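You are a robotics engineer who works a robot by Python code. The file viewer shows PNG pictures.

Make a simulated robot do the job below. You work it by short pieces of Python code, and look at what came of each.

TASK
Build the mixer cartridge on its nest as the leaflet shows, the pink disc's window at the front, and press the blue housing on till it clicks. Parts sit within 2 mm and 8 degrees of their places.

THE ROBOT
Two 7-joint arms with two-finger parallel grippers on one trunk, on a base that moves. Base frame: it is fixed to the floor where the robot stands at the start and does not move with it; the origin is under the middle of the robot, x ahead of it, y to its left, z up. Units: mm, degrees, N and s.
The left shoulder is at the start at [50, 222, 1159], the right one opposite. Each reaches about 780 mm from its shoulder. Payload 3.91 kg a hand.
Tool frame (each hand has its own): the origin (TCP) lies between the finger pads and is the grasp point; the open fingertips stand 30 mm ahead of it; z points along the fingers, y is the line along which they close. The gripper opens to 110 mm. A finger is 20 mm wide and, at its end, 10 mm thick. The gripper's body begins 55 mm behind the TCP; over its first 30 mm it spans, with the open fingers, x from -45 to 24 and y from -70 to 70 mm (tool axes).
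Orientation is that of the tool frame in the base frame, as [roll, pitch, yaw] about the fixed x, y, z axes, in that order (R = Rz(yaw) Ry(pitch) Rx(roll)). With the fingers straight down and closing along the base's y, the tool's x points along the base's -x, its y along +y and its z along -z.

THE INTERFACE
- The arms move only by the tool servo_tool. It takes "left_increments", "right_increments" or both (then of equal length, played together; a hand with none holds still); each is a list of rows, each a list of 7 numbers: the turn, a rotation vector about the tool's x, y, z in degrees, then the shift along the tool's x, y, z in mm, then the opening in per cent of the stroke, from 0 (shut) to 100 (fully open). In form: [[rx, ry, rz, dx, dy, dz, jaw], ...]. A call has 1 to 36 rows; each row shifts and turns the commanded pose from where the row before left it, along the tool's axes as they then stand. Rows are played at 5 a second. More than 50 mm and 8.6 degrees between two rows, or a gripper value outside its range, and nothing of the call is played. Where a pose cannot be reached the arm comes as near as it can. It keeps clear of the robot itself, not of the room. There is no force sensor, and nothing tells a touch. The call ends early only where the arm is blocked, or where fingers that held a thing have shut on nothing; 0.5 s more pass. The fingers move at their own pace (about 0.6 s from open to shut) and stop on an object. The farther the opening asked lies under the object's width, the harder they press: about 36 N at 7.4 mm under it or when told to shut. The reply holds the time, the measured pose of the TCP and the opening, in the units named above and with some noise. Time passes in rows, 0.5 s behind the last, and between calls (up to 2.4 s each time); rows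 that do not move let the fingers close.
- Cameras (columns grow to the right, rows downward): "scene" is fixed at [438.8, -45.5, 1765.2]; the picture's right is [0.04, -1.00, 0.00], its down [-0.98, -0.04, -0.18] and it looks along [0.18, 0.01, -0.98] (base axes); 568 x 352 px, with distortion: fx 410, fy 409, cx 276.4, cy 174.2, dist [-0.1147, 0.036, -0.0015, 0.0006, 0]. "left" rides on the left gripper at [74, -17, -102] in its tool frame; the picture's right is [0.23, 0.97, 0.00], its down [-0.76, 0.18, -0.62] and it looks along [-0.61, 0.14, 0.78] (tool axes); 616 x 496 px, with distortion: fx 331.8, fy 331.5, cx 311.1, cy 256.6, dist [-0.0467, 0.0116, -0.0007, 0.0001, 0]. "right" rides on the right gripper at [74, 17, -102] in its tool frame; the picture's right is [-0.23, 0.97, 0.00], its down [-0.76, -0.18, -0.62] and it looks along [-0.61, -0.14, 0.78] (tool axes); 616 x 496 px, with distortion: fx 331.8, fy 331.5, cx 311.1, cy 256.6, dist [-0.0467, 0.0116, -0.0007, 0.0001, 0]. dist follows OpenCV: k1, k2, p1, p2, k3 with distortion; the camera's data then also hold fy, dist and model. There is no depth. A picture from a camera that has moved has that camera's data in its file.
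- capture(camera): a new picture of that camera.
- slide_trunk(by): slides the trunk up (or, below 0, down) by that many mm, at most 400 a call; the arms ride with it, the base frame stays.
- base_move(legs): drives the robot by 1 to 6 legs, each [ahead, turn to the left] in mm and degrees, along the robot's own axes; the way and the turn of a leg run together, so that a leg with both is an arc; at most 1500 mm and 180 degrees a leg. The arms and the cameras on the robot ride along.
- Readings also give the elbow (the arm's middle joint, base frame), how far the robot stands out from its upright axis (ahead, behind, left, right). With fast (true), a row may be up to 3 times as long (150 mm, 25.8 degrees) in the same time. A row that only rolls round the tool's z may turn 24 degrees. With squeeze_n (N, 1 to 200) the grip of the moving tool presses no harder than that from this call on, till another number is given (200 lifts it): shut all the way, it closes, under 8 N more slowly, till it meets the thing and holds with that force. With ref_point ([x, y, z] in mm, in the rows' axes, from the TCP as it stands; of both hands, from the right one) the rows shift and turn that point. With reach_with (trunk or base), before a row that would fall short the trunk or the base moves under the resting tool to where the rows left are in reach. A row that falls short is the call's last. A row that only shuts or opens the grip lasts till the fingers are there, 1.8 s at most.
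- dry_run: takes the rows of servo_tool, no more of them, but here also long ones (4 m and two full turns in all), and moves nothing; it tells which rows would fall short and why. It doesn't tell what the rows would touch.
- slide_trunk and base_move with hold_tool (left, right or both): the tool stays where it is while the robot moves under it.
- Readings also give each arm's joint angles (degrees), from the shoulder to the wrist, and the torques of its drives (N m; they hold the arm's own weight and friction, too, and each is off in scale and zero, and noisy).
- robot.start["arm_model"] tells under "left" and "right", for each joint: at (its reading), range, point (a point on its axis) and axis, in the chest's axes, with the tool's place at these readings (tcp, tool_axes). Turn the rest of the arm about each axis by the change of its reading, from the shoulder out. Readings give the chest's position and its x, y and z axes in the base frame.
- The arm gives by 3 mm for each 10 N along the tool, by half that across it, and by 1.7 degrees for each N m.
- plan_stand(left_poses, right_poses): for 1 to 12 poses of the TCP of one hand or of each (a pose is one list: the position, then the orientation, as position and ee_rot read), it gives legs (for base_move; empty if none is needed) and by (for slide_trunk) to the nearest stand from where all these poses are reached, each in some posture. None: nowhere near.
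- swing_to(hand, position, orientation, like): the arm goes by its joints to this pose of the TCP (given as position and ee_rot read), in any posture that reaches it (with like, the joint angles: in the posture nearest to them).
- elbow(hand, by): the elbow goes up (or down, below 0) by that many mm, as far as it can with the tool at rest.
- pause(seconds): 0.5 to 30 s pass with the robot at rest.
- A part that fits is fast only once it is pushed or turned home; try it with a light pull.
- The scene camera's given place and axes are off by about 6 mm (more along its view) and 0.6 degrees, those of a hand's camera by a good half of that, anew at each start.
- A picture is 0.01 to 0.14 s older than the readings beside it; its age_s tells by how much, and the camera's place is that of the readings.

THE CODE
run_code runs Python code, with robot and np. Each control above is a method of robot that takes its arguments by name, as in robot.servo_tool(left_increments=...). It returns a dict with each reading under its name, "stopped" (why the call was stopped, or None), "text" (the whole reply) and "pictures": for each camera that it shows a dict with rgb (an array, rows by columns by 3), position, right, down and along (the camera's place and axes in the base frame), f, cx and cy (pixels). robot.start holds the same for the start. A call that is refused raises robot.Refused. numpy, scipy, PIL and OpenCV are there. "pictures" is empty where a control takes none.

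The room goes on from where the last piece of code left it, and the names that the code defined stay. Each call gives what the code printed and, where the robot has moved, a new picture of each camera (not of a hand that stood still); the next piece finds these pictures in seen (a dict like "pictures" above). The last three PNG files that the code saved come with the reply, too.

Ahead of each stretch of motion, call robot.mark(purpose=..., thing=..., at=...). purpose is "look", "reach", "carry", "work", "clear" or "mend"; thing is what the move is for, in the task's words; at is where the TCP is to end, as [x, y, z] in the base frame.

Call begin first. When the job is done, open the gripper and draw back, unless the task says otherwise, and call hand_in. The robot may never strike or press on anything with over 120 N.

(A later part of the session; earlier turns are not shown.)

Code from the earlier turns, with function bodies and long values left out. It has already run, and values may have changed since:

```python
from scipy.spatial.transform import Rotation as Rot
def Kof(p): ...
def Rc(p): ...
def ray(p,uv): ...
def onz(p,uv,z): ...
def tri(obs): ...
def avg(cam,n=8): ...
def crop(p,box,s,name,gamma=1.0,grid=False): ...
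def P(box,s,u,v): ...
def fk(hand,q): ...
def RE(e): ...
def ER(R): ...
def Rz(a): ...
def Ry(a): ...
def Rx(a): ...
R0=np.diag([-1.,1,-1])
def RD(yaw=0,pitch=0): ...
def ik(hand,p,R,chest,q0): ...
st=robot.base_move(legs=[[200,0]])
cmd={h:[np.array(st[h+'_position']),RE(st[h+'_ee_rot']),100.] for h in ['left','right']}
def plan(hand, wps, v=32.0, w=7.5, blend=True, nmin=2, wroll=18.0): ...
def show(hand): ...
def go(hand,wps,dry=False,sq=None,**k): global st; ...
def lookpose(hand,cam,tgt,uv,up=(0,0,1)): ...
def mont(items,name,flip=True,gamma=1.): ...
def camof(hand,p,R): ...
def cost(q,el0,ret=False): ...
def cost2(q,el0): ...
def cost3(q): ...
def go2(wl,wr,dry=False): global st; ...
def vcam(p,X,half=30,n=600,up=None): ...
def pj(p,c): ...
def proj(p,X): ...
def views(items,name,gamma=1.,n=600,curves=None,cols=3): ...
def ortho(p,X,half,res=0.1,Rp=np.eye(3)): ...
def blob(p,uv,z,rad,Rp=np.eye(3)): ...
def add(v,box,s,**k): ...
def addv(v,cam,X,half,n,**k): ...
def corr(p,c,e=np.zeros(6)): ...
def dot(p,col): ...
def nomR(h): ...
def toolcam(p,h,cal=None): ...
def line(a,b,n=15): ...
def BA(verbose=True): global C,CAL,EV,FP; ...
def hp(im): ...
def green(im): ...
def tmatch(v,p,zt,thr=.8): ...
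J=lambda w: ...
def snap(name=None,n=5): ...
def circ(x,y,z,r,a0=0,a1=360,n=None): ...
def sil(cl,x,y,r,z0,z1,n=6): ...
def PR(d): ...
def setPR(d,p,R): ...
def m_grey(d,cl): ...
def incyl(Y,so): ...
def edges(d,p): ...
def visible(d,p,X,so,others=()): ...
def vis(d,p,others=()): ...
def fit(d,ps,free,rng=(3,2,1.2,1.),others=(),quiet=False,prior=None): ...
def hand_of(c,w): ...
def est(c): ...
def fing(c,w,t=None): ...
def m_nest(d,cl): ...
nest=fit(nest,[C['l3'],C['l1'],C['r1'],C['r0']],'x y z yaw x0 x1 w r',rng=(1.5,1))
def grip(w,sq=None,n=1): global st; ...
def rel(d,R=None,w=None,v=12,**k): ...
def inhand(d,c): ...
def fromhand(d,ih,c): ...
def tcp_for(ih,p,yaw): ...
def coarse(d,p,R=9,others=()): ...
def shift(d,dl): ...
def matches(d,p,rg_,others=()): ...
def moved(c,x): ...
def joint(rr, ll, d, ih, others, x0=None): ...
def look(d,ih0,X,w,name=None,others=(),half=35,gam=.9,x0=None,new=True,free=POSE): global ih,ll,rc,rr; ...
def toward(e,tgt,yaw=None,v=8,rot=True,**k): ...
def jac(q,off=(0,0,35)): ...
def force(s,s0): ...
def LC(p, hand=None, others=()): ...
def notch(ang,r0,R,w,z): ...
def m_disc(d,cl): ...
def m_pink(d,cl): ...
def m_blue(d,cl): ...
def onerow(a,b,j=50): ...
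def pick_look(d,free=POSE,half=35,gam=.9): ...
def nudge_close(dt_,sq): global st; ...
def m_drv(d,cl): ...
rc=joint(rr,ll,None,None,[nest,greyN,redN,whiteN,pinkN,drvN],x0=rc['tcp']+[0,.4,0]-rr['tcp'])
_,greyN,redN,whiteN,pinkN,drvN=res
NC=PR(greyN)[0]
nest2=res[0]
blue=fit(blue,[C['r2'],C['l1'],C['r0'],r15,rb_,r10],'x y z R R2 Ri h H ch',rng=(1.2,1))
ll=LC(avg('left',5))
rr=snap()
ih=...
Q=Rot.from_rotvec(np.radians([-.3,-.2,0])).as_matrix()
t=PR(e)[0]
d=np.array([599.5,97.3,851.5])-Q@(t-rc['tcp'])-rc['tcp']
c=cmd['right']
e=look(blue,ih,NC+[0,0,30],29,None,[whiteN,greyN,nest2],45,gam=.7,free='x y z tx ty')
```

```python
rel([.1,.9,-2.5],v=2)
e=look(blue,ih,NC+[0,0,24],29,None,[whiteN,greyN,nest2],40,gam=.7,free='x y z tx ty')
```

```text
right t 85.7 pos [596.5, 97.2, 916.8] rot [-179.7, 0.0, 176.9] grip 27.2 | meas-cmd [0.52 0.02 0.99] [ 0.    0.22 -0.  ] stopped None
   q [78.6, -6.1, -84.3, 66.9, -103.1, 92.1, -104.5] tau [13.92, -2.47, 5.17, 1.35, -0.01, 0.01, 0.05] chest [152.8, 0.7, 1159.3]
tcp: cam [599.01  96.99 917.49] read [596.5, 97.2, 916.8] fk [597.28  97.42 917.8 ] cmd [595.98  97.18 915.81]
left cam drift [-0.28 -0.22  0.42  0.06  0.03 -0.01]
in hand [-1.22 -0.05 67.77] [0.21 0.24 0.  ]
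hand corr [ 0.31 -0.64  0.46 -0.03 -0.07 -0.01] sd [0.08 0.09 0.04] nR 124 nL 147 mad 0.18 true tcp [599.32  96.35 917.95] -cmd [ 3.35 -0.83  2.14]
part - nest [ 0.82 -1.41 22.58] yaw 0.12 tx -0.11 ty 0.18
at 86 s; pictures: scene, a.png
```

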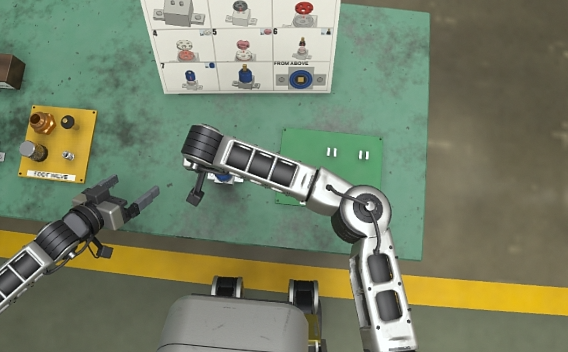

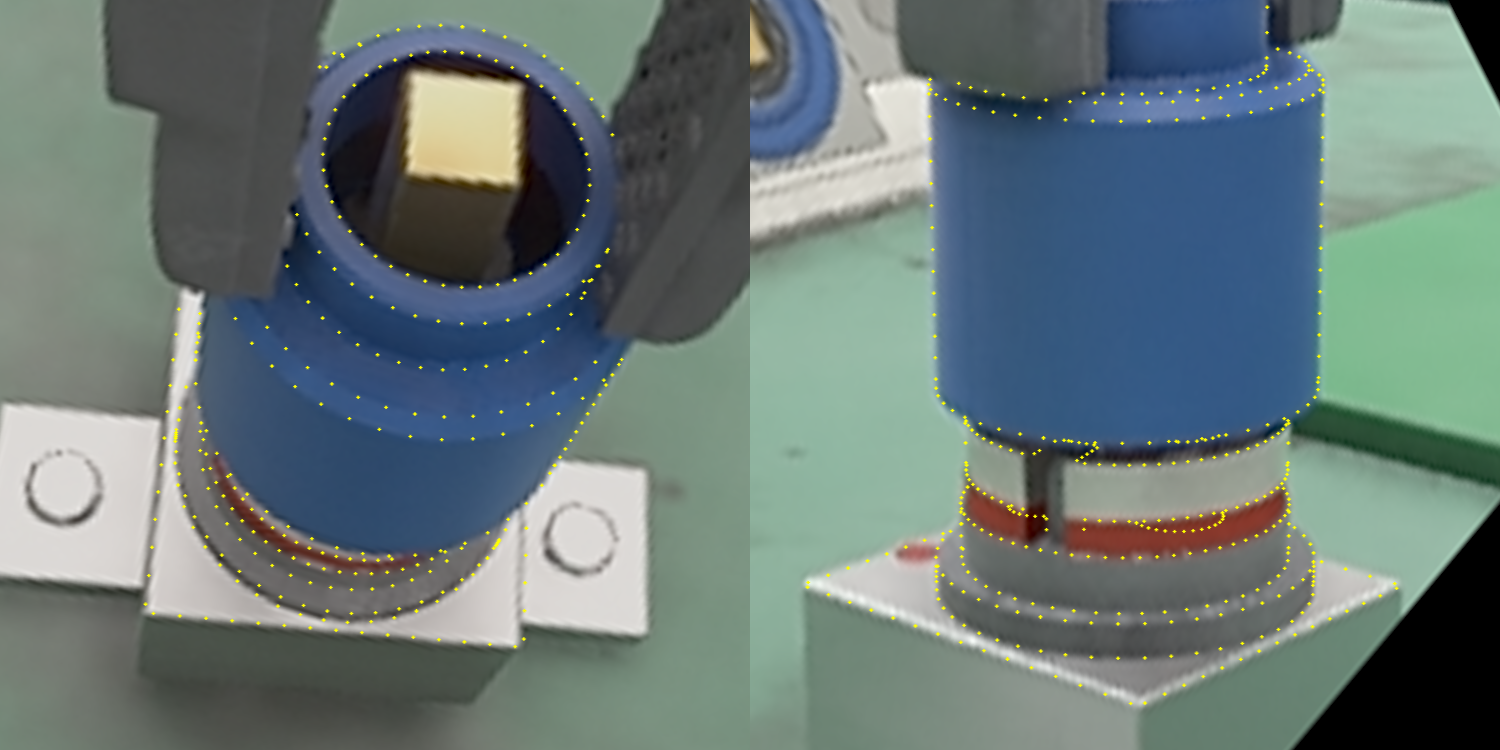

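```python
sfree=st
rel([-.7,1.0,-1.5],nmin=2)
e=look(blue,ih,NC+[0,0,24],29,None,[whiteN,greyN,nest2],40,gam=.7,free='x y z tx ty');print('force on hand',force(st,sfree))
```

```text
right t 86.6 pos [596.6, 97.6, 915.3] rot [-179.8, 0.1, 176.9] grip 27.2 | meas-cmd [ 1.32 -0.58  0.99] [ 0.09  0.11 -0.  ] stopped None
   q [78.5, -6.3, -84.4, 66.6, -103.3, 91.9, -104.6] tau [13.49, -2.19, 5.12, 1.5, 0.01, 0.01, 0.08] chest [152.8, 0.7, 1159.3]
tcp: cam [598.98  98.19 915.3 ] read [596.6, 97.6, 915.3] fk [597.8   98.35 916.52] cmd [595.28  98.18 914.31]
left cam drift [-0.27 -0.24  0.41  0.07  0.03 -0.01]
in hand [-1.25 -0.06 67.86] [0.2  0.24 0.  ]
hand corr [ 0.31 -0.72  0.48 -0.1  -0.05  0.01] sd [0.08 0.1  0.04] nR 106 nL 144 mad 0.19 true tcp [599.29  97.47 915.78] -cmd [ 4.01 -0.7   1.47]
part - nest [ 0.77 -0.18 20.33] yaw 0.14 tx -0.02 ty 0.21
force on hand [0.31 0.36 0.56]
at 87 s; pictures: scene, a.png
```

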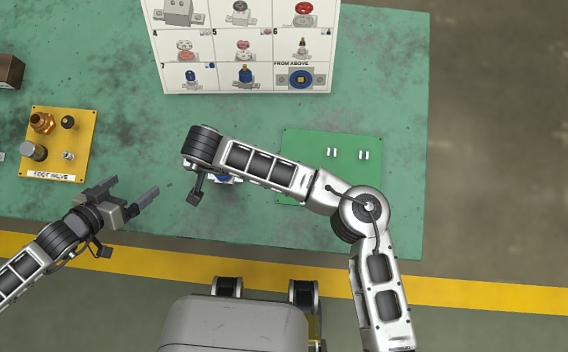

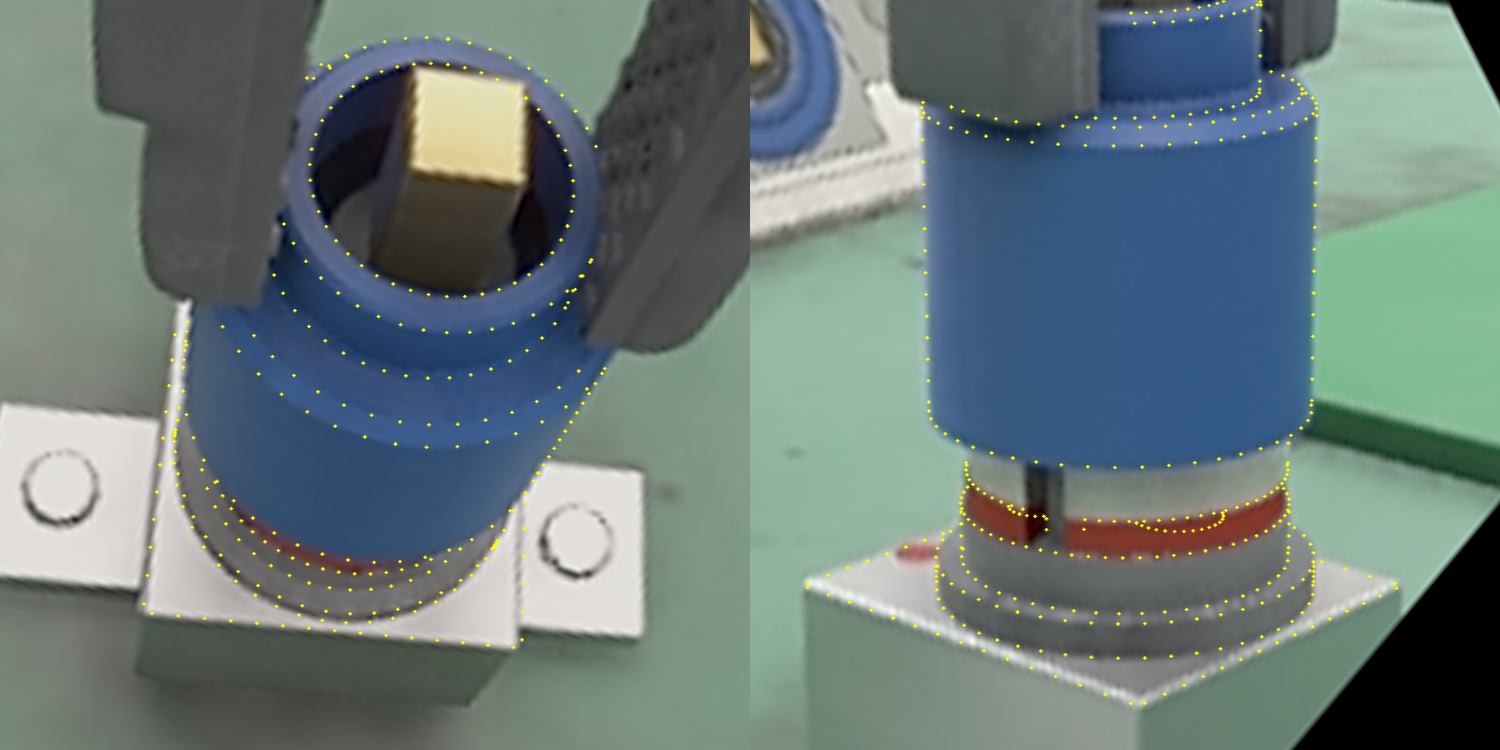

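```python
c=cmd['right']
go('right',[(c[0]+[-.7,0,-.2],c[1],0,.7),(c[0]+[-.7,0,-8.5],c[1],0,2)])
e=look(blue,ih,NC+[0,0,28],29,None,[greyN,nest2],45,gam=.7,free='x y z tx ty');print('force on hand',force(st,sfree))
```

```text
right t 88.3 pos [596.4, 97.9, 906.4] rot [-179.8, 0.1, 176.7] grip 27.1 | meas-cmd [ 1.82 -0.28  0.59] [ 0.1   0.11 -0.2 ] stopped None
   q [77.6, -6.1, -85.2, 66.9, -103.9, 90.9, -104.3] tau [13.33, -2.5, 4.82, 2.01, -0.06, -0.08, 0.11] chest [152.9, 0.7, 1159.3]
tcp: cam [596.95  96.17 905.1 ] read [596.4, 97.9, 906.4] fk [596.19  97.9  906.69] cmd [594.58  98.18 905.81]
left cam drift [-0.28 -0.19  0.42  0.06  0.03 -0.01]
in hand [-1.23  0.04 67.7 ] [ 0.3   0.16 -0.  ]
hand corr [ 0.88  0.58  1.15  0.02 -0.07  0.02] sd [0.08 0.1  0.04] nR 62 nL 135 mad 0.21 true tcp [597.83  96.75 906.25] -cmd [ 3.26 -1.43  0.44]
part - nest [-0.62 -0.81 10.95] yaw 0.14 tx 0.07 ty 0.06
force on hand [0.97 0.09 0.79]
at 88 s; pictures: scene, right, a.png
```

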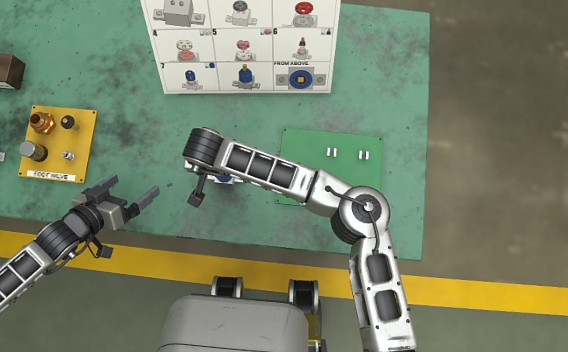

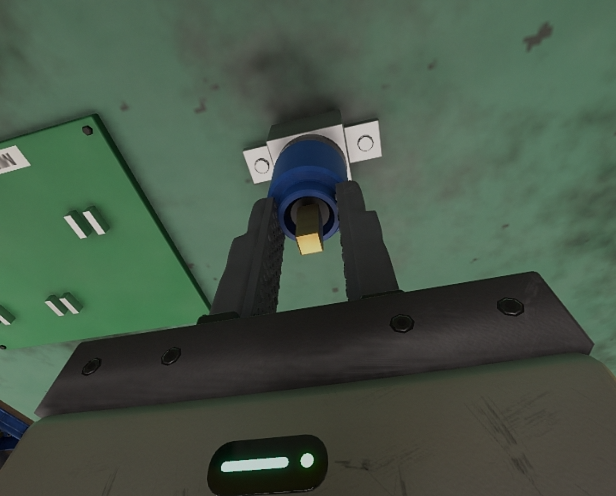

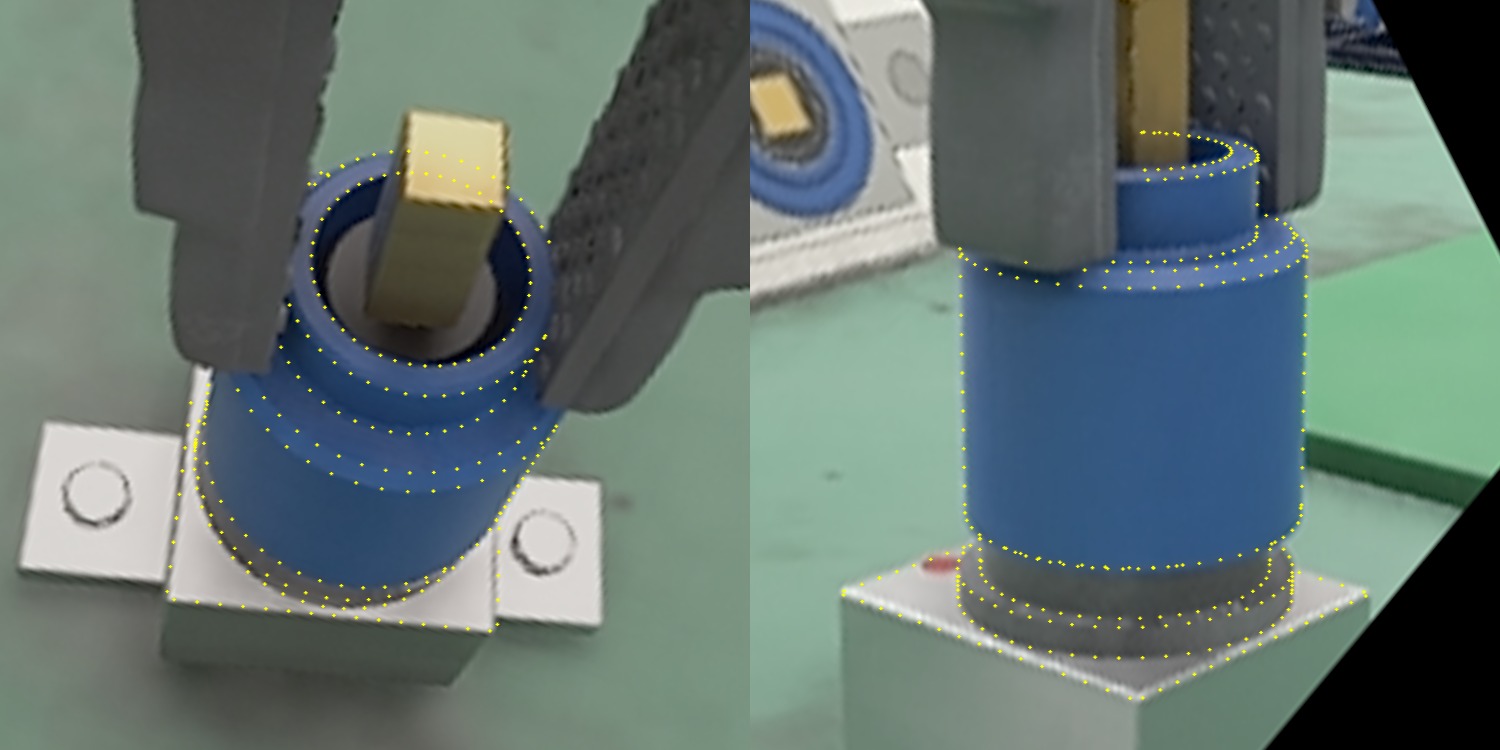

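```python
robot.mark(purpose='work',thing='blue housing',at=[598,97,899])
sfree=st;c=cmd['right']
go('right',[(c[0]+[.35,.7,-.3],c[1],0,.8),(c[0]+[.35,.7,-8],c[1],0,2)])
e=look(blue,ih,NC+[0,0,28],29,None,[greyN,nest2],45,gam=.7,free='x y z tx ty');print('force on hand',force(st,sfree))
```

```text
right t 89.9 pos [596.9, 99.9, 900.5] rot [-179.8, 0.2, 176.8] grip 27.1 | meas-cmd [1.97 1.02 2.69] [ 0.09  0.01 -0.1 ] stopped None
   q [77.1, -6.5, -85.7, 66.1, -104.3, 90.2, -104.6] tau [11.76, -2.81, 4.06, 0.98, 0.04, -0.16, 0.03] chest [152.6, 0.6, 1159.4]
tcp: cam [596.95  97.85 899.55] read [596.9, 99.9, 900.5] fk [596.5   99.2  900.55] cmd [594.93  98.88 897.81]
left cam drift [-0.41 -0.16  0.49  0.05  0.   -0.02]
in hand [-0.07  0.54 67.24] [0.85 1.31 0.01]
hand corr [ 1.38  0.64  0.15  0.01 -0.05 -0.02] sd [0.08 0.1  0.06] nR 31 nL 115 mad 0.21 true tcp [598.33  98.49 899.7 ] -cmd [ 3.4  -0.38  1.89]
part - nest [-1.02  1.62  4.86] yaw 0.11 tx 0.78 ty 0.98
force on hand [-1.07 -1.52  4.7 ]
at 90 s; pictures: scene, right, a.png
```

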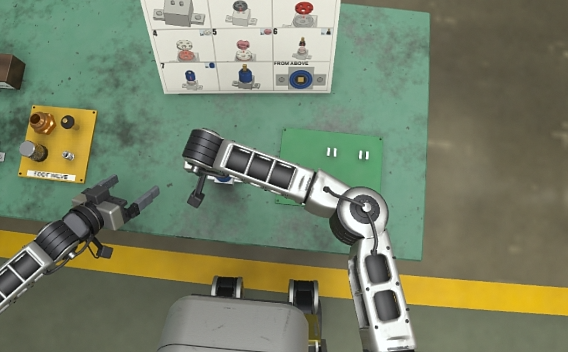

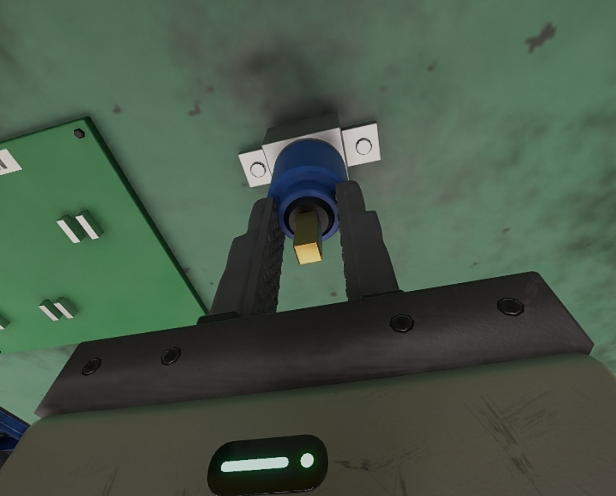

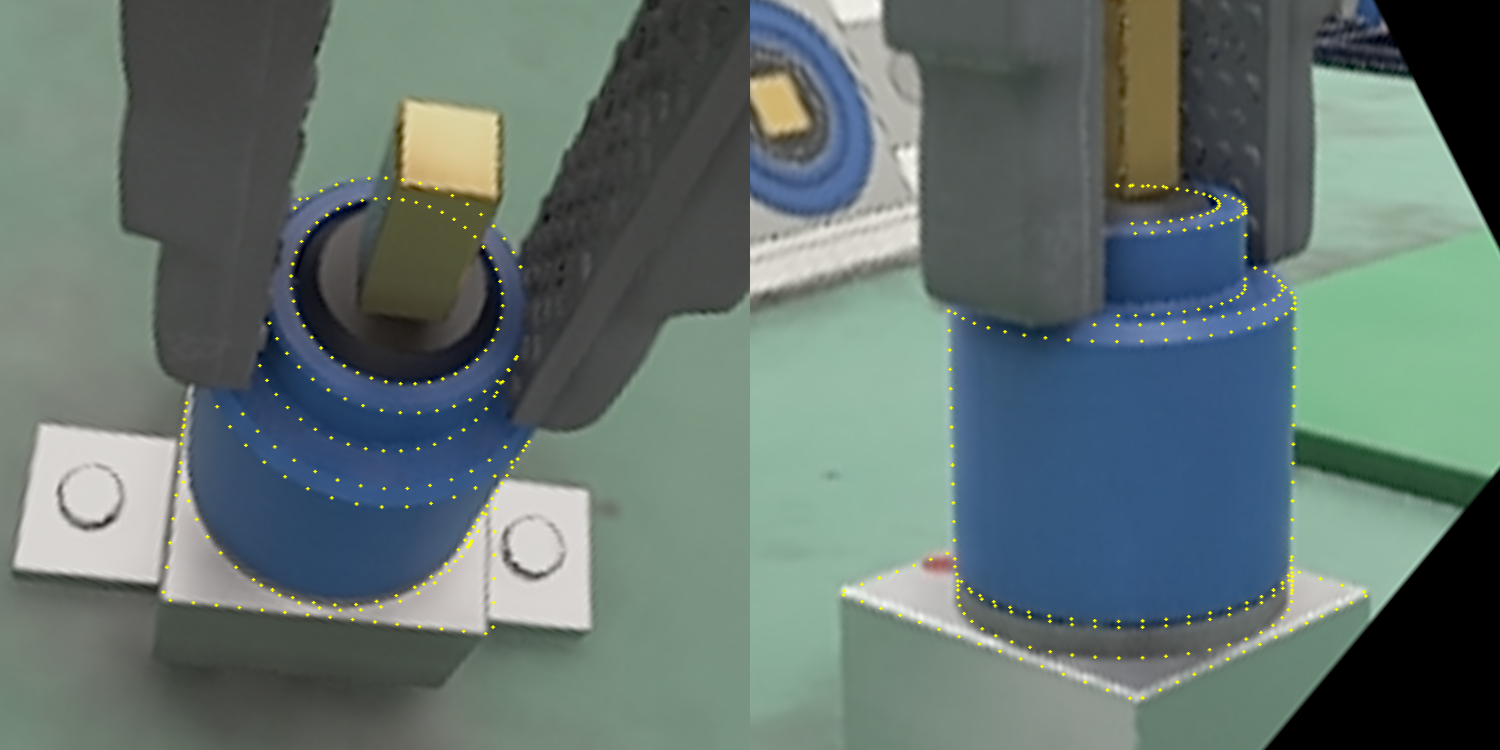

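```python
ihb=(np.array([-1.23,0.,67.7]),R0@Rot.from_euler('xyz',[.25,.2,0],degrees=True).as_matrix())
HIST=[]
def look2(tag,new=True):
    global rr,ll,rc,e
    if new: rr=snap();hand_of(rr,29);ll=LC(avg('left',8))
    dv=shift(drvN,rr['tcp']-rc['tcp'])
    e=fit(fromhand(blue,ihb,rr),[rr],'x y z',others=[dv],rng=(1.5,1,1),quiet=True);i2=inhand(e,rr);print('in hand',i2[0])
    rc=joint(rr,ll,blue,i2,[nest2]);e=fromhand(blue,i2,rc)
    g=fit(greyN,[ll],'x y z',others=[e],rng=(2,1.2,1),prior=dict(x=2,y=2))
    print(tag,'housing - nest',PR(e)[0]-NC,'force',force(st,sfree));HIST.append((tag,ll,rc))
    views([(h[1],NC+[0,0,26],36) for h in HIST[-3:]],'a.png',.8,620)
look2('touch',False)
rel([0,-.3,-9],v=2.5)
look2('press')
```

```text
in hand [-1.28 -0.03 67.86]
hand corr [ 1.26  0.4   0.81 -0.06  0.04  0.01] sd [0.09 0.1  0.05] nR 29 nL 126 mad 0.16 true tcp [598.21  98.26 900.35] -cmd [ 3.28 -0.62  2.55]
x=600.28(0.10) y=97.26(0.12) z=827.21(0.08) | n [58] mad 0.10
touch housing - nest [-0.07  0.65  4.9 ] force [-1.07 -1.52  4.7 ]
right t 91.0 pos [597.6, 99.5, 899.6] rot [-179.9, 0.1, 177.0] grip 27.2 | meas-cmd [ 2.67  0.92 10.79] [0.19 0.11 0.1 ] stopped None
   q [77.0, -6.6, -85.7, 65.6, -104.3, 90.0, -105.0] tau [7.05, -1.1, 0.56, 0.15, -0.39, -0.49, 0.06] chest [152.2, -0.3, 1159.7]
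tcp: cam [598.01  97.92 898.81] read [597.6, 99.5, 899.6] fk [597.44  98.4  899.67] cmd [594.93  98.58 888.81]
left cam drift [-1.26 -0.23  0.74  0.05 -0.06 -0.03]
in hand [-1.3  -0.06 67.87]
hand corr [ 0.5   0.08  0.82 -0.05  0.04 -0.02] sd [0.09 0.1  0.05] nR 28 nL 128 mad 0.18 true tcp [598.51  98.   899.62] -cmd [ 3.58 -0.58 10.81]
x=600.20(0.11) y=97.27(0.12) z=827.34(0.09) | n [52] mad 0.11
press housing - nest [0.2  0.37 4.15] force [-2.56 -1.37 17.74]
at 91 s; pictures: scene, a.png
```

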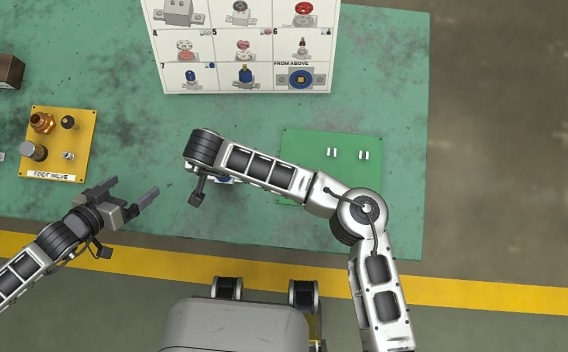

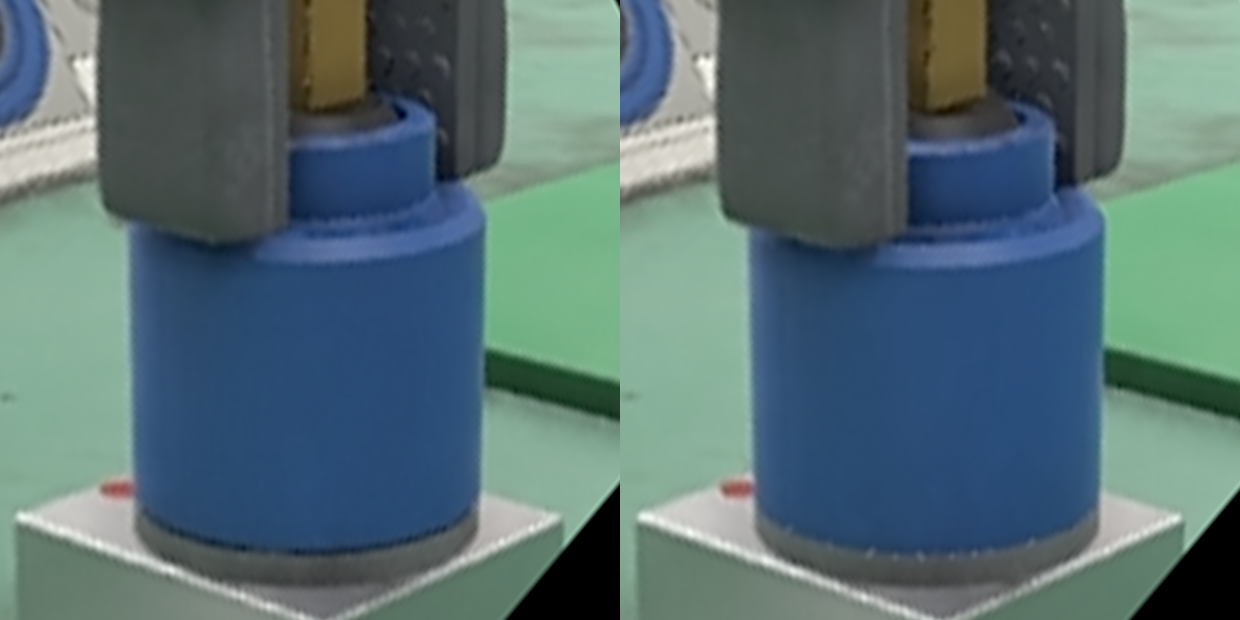

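```python
rel([0,0,12.5],v=3.5)
look2('pull')
```

```text
right t 92.2 pos [596.1, 98.2, 900.4] rot [-179.9, 0.1, 176.8] grip 27.1 | meas-cmd [ 1.17 -0.38 -0.91] [ 0.19  0.11 -0.1 ] stopped None
   q [77.4, -6.3, -85.6, 66.4, -104.0, 90.4, -104.5] tau [14.36, -2.05, 5.35, 1.97, 0.08, 0.12, 0.11] chest [153.2, 0.1, 1157.9]
tcp: cam [597.56  96.97 900.84] read [596.1, 98.2, 900.4] fk [597.18  97.9  901.69] cmd [594.93  98.58 901.31]
left cam drift [-0.2  -0.16  0.59  0.04  0.02 -0.03]
in hand [-1.26 -0.03 67.79]
hand corr [ 0.89  0.51  1.42 -0.09  0.09 -0.01] sd [0.09 0.11 0.05] nR 27 nL 135 mad 0.17 true tcp [598.46  97.48 902.27] -cmd [ 3.53 -1.1   0.96]
x=599.77(0.12) y=96.92(0.19) z=826.18(0.10) | n [50] mad 0.22
pull housing - nest [ 0.06 -0.29  6.89] force [ 0.13  1.33 -2.75]
at 92 s; pictures: scene, a.png
```

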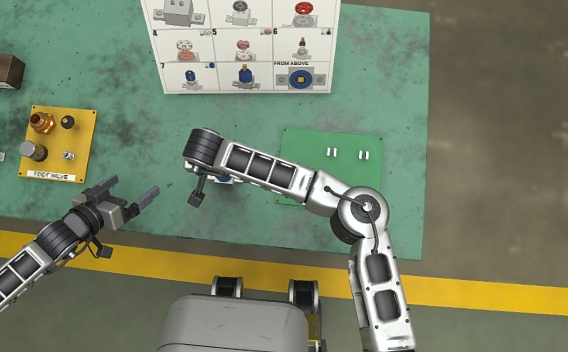

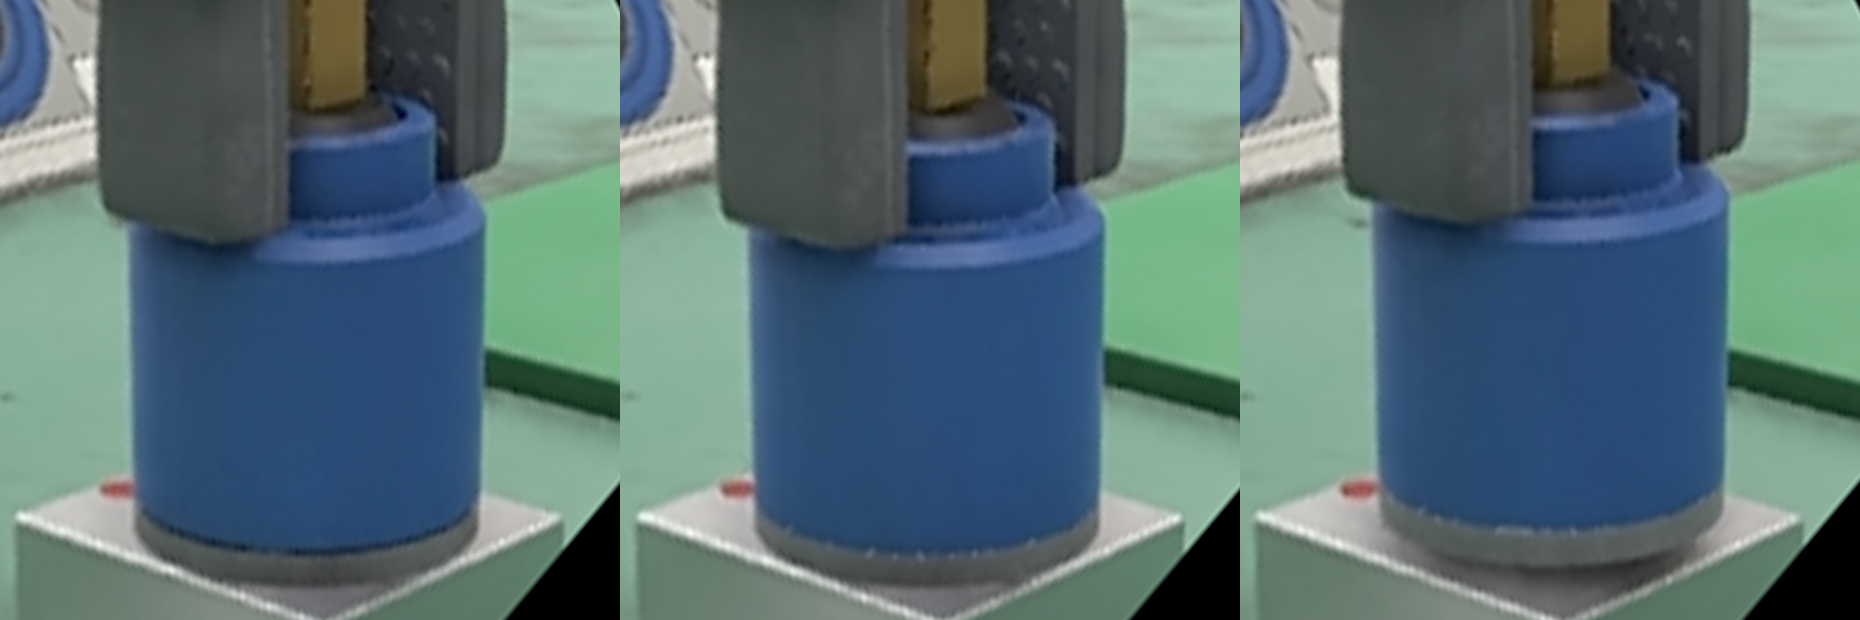

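```python
rel([0,.2,-5],v=2)
look2('down')
```

```text
right t 93.1 pos [596.0, 99.2, 899.0] rot [-179.7, 0.1, 177.0] grip 27.1 | meas-cmd [1.07 0.42 2.69] [-0.01  0.12  0.1 ] stopped None
   q [77.1, -6.4, -85.8, 66.2, -104.2, 90.0, -104.6] tau [11.69, -2.4, 4.17, 1.21, -0.08, -0.29, 0.04] chest [152.9, 0.0, 1158.1]
tcp: cam [597.94  98.03 899.07] read [596.0, 99.2, 899.0] fk [596.73  98.54 898.78] cmd [594.93  98.78 896.31]
left cam drift [-0.4  -0.19  0.59  0.05 -0.   -0.03]
in hand [-1.3  -0.04 67.86]
hand corr [ 0.68 -0.87  0.39 -0.08  0.11  0.01] sd [0.1  0.11 0.06] nR 25 nL 131 mad 0.16 true tcp [598.62  97.16 899.47] -cmd [ 3.69 -1.62  3.16]
x=599.74(0.09) y=97.18(0.12) z=827.55(0.09) | n [50] mad 0.17
down housing - nest [ 0.21 -0.47  4.01] force [-1.25 -1.29  4.72]
at 93 s; pictures: scene, a.png
```

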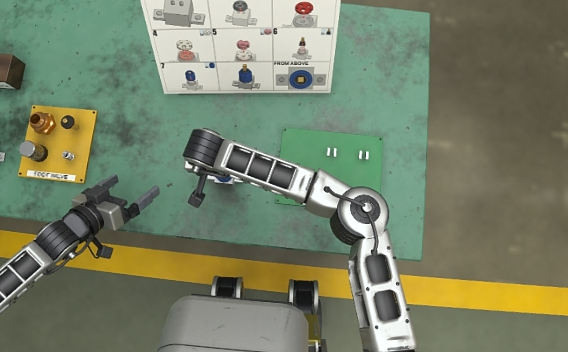

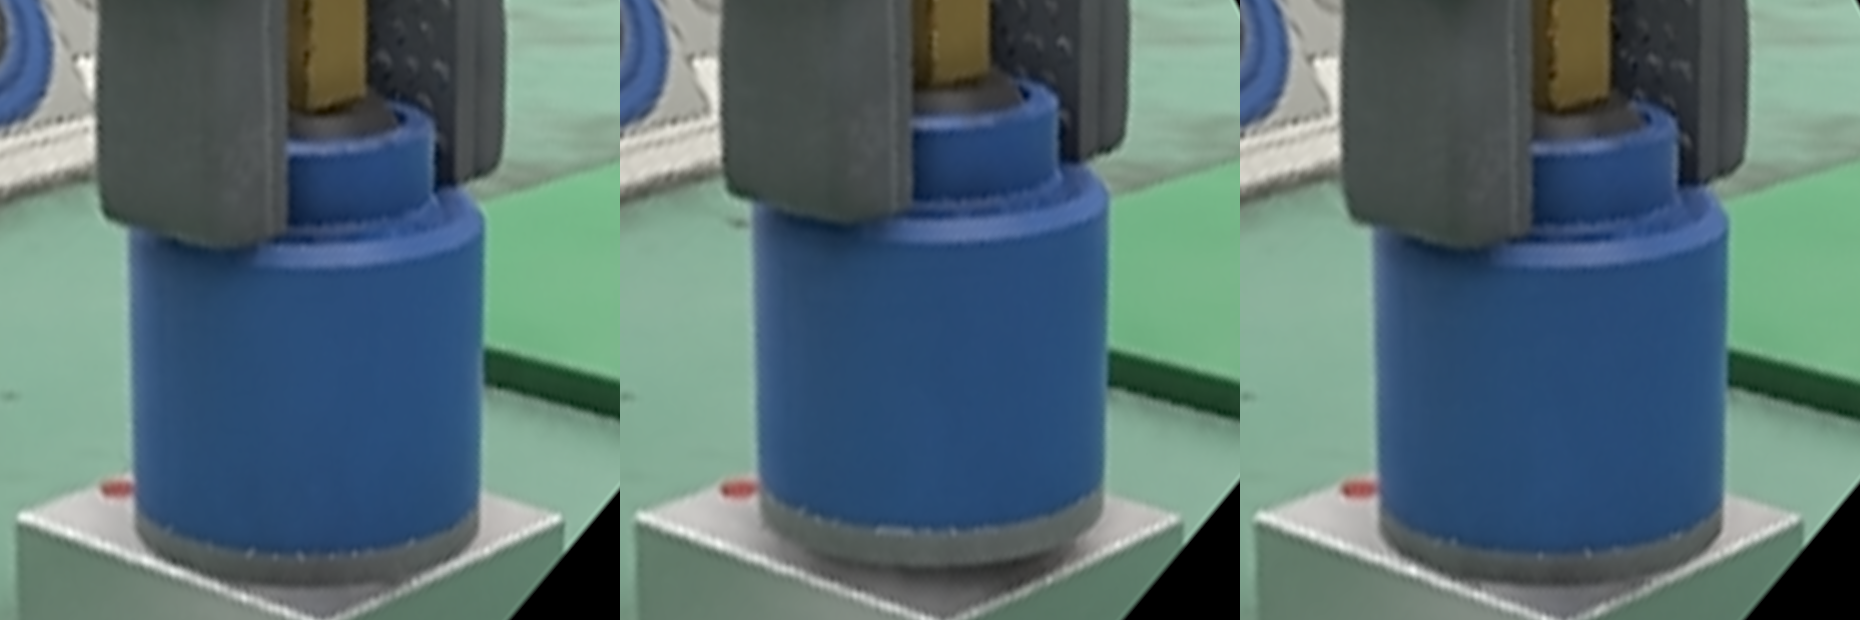

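```python
robot.mark(purpose='clear',thing='blue housing',at=[560,40,1010])
grip(55)
c=cmd['right']
go('right',[(c[0]+[0,0,55],c[1],J(85),22),(np.array([560,40,1010.]),c[1],100)])
rr=snap();hand_of(rr,110);ll=LC(avg('left',8))
bF=dict(e);bF.update(tx=0,ty=0)
rc=joint(rr,ll,None,None,[nest2,drvN,bF])
bF=fit(bF,[rc,ll],'x y z tx ty',others=[drvN],rng=(1.5,1,1));dF=fit(drvN,[rc,ll],'x y z yaw',others=[bF],rng=(1.5,1,1));gF=fit(greyN,[rc,ll],'x y z',others=[bF],rng=(1.5,1,1));nF=fit(nest2,[rc,ll],'x y yaw',others=[bF,greyN],rng=(1.5,1,1))
views([(p,NC+[0,0,32],50) for p in (rc,ll)],'a.png',.8,750)
```

```text
right t 93.7 pos [596.3, 99.4, 897.3] rot [-179.7, 0.1, 177.0] grip 55.0 | meas-cmd [1.37 0.62 0.99] [-0.01  0.12  0.1 ] stopped None
   q [76.9, -6.3, -86.0, 66.2, -104.3, 89.8, -104.6] tau [13.63, -1.97, 5.17, 1.48, 0.01, 0.04, 0.07] chest [153.1, 0.1, 1158.0]
right t 95.6 pos [561.5, 40.1, 1011.4] rot [-179.6, 0.2, 176.8] grip 109.7 | meas-cmd [1.5 0.1 1.4] [-0.11  0.02 -0.1 ] stopped None
   q [88.6, 6.8, -79.8, 89.0, -91.8, 100.4, -94.8] tau [12.98, -1.53, 5.68, 0.23, 0.03, 0.1, 0.03] chest [153.0, 0.1, 1156.0]
tcp: cam [ 560.95   39.49 1012.32] read [561.5, 40.1, 1011.4] fk [ 560.94   38.97 1011.82] cmd [ 560.   40. 1010.]
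left cam drift [-0.16 -0.1   0.55  0.05 -0.01 -0.06]
hand corr [ 2.21 -1.49 -0.88  0.06  0.11 -0.  ] sd [0.23 0.14 0.26] nR 376 nL 0 mad 0.19 true tcp [ 563.16   38.01 1011.44] -cmd [ 3.16 -1.99  1.44]
x=599.95(0.05) y=96.77(0.05) z=831.66(0.03) tx=0.14(0.08) ty=0.19(0.08) | n [202, 198] mad 0.11
x=600.08(0.04) y=96.85(0.04) z=850.39(0.03) yaw=-5.78(0.56) | n [121, 125] mad 0.20
x=600.05(0.06) y=96.78(0.08) z=827.42(0.07) | n [19, 50] mad 0.13
x=600.50(0.05) y=97.21(0.08) yaw=-3.11(0.19) | n [34, 40] mad 0.13
at 96 s; pictures: scene, right, a.png
```

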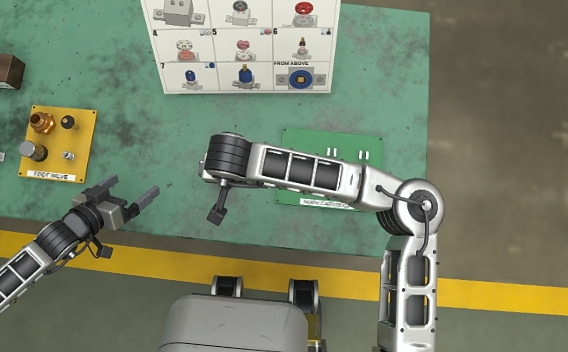

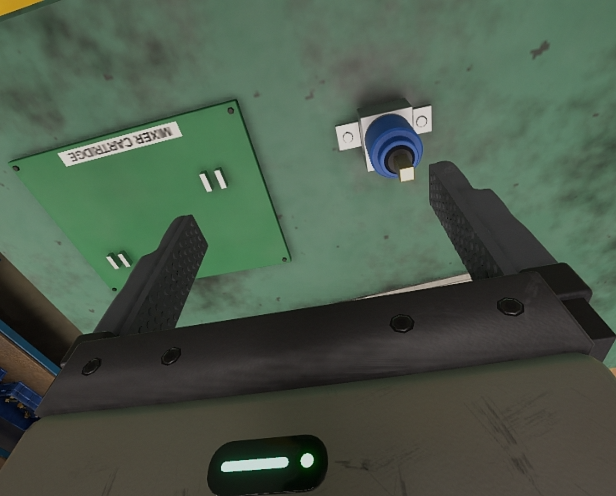

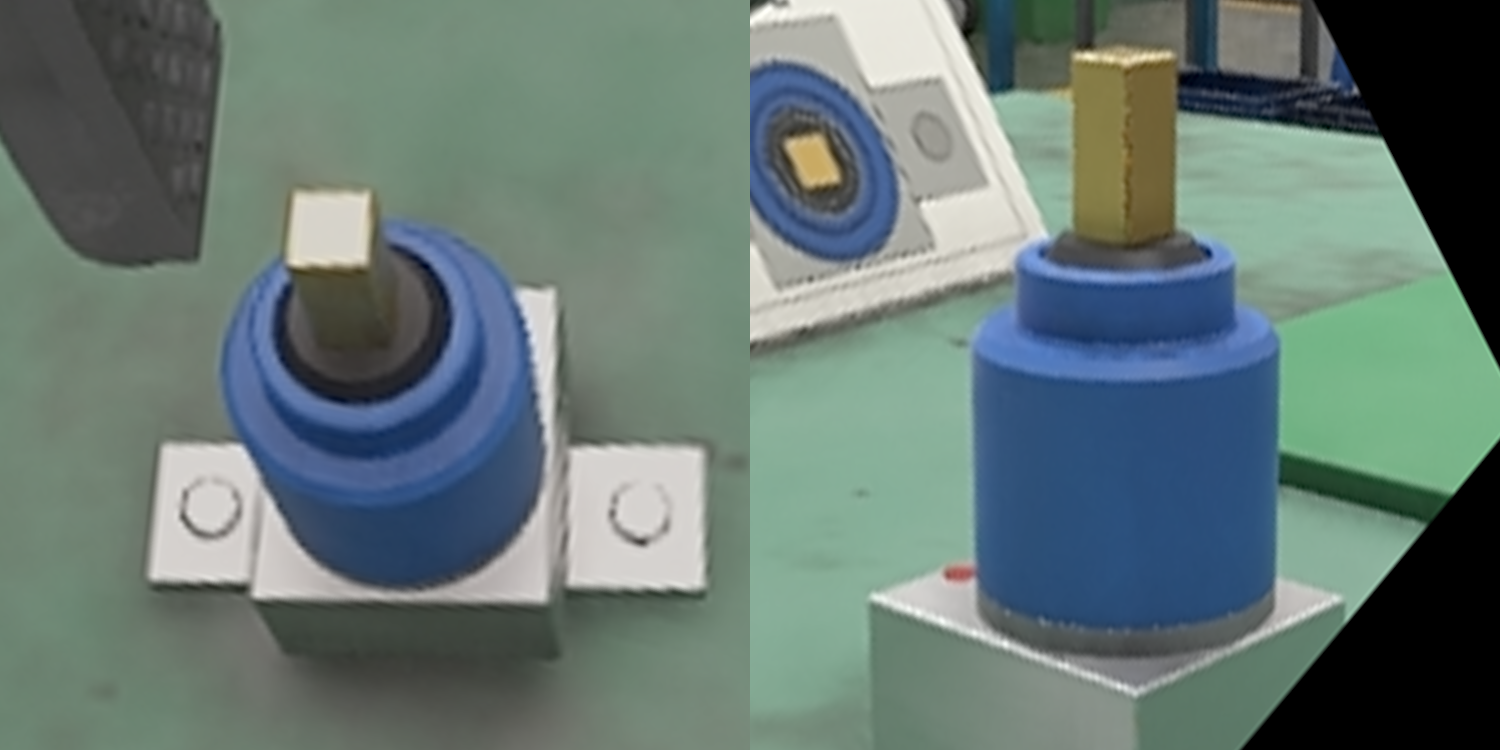

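Request:
hand_in()

```text
Handed in.
```

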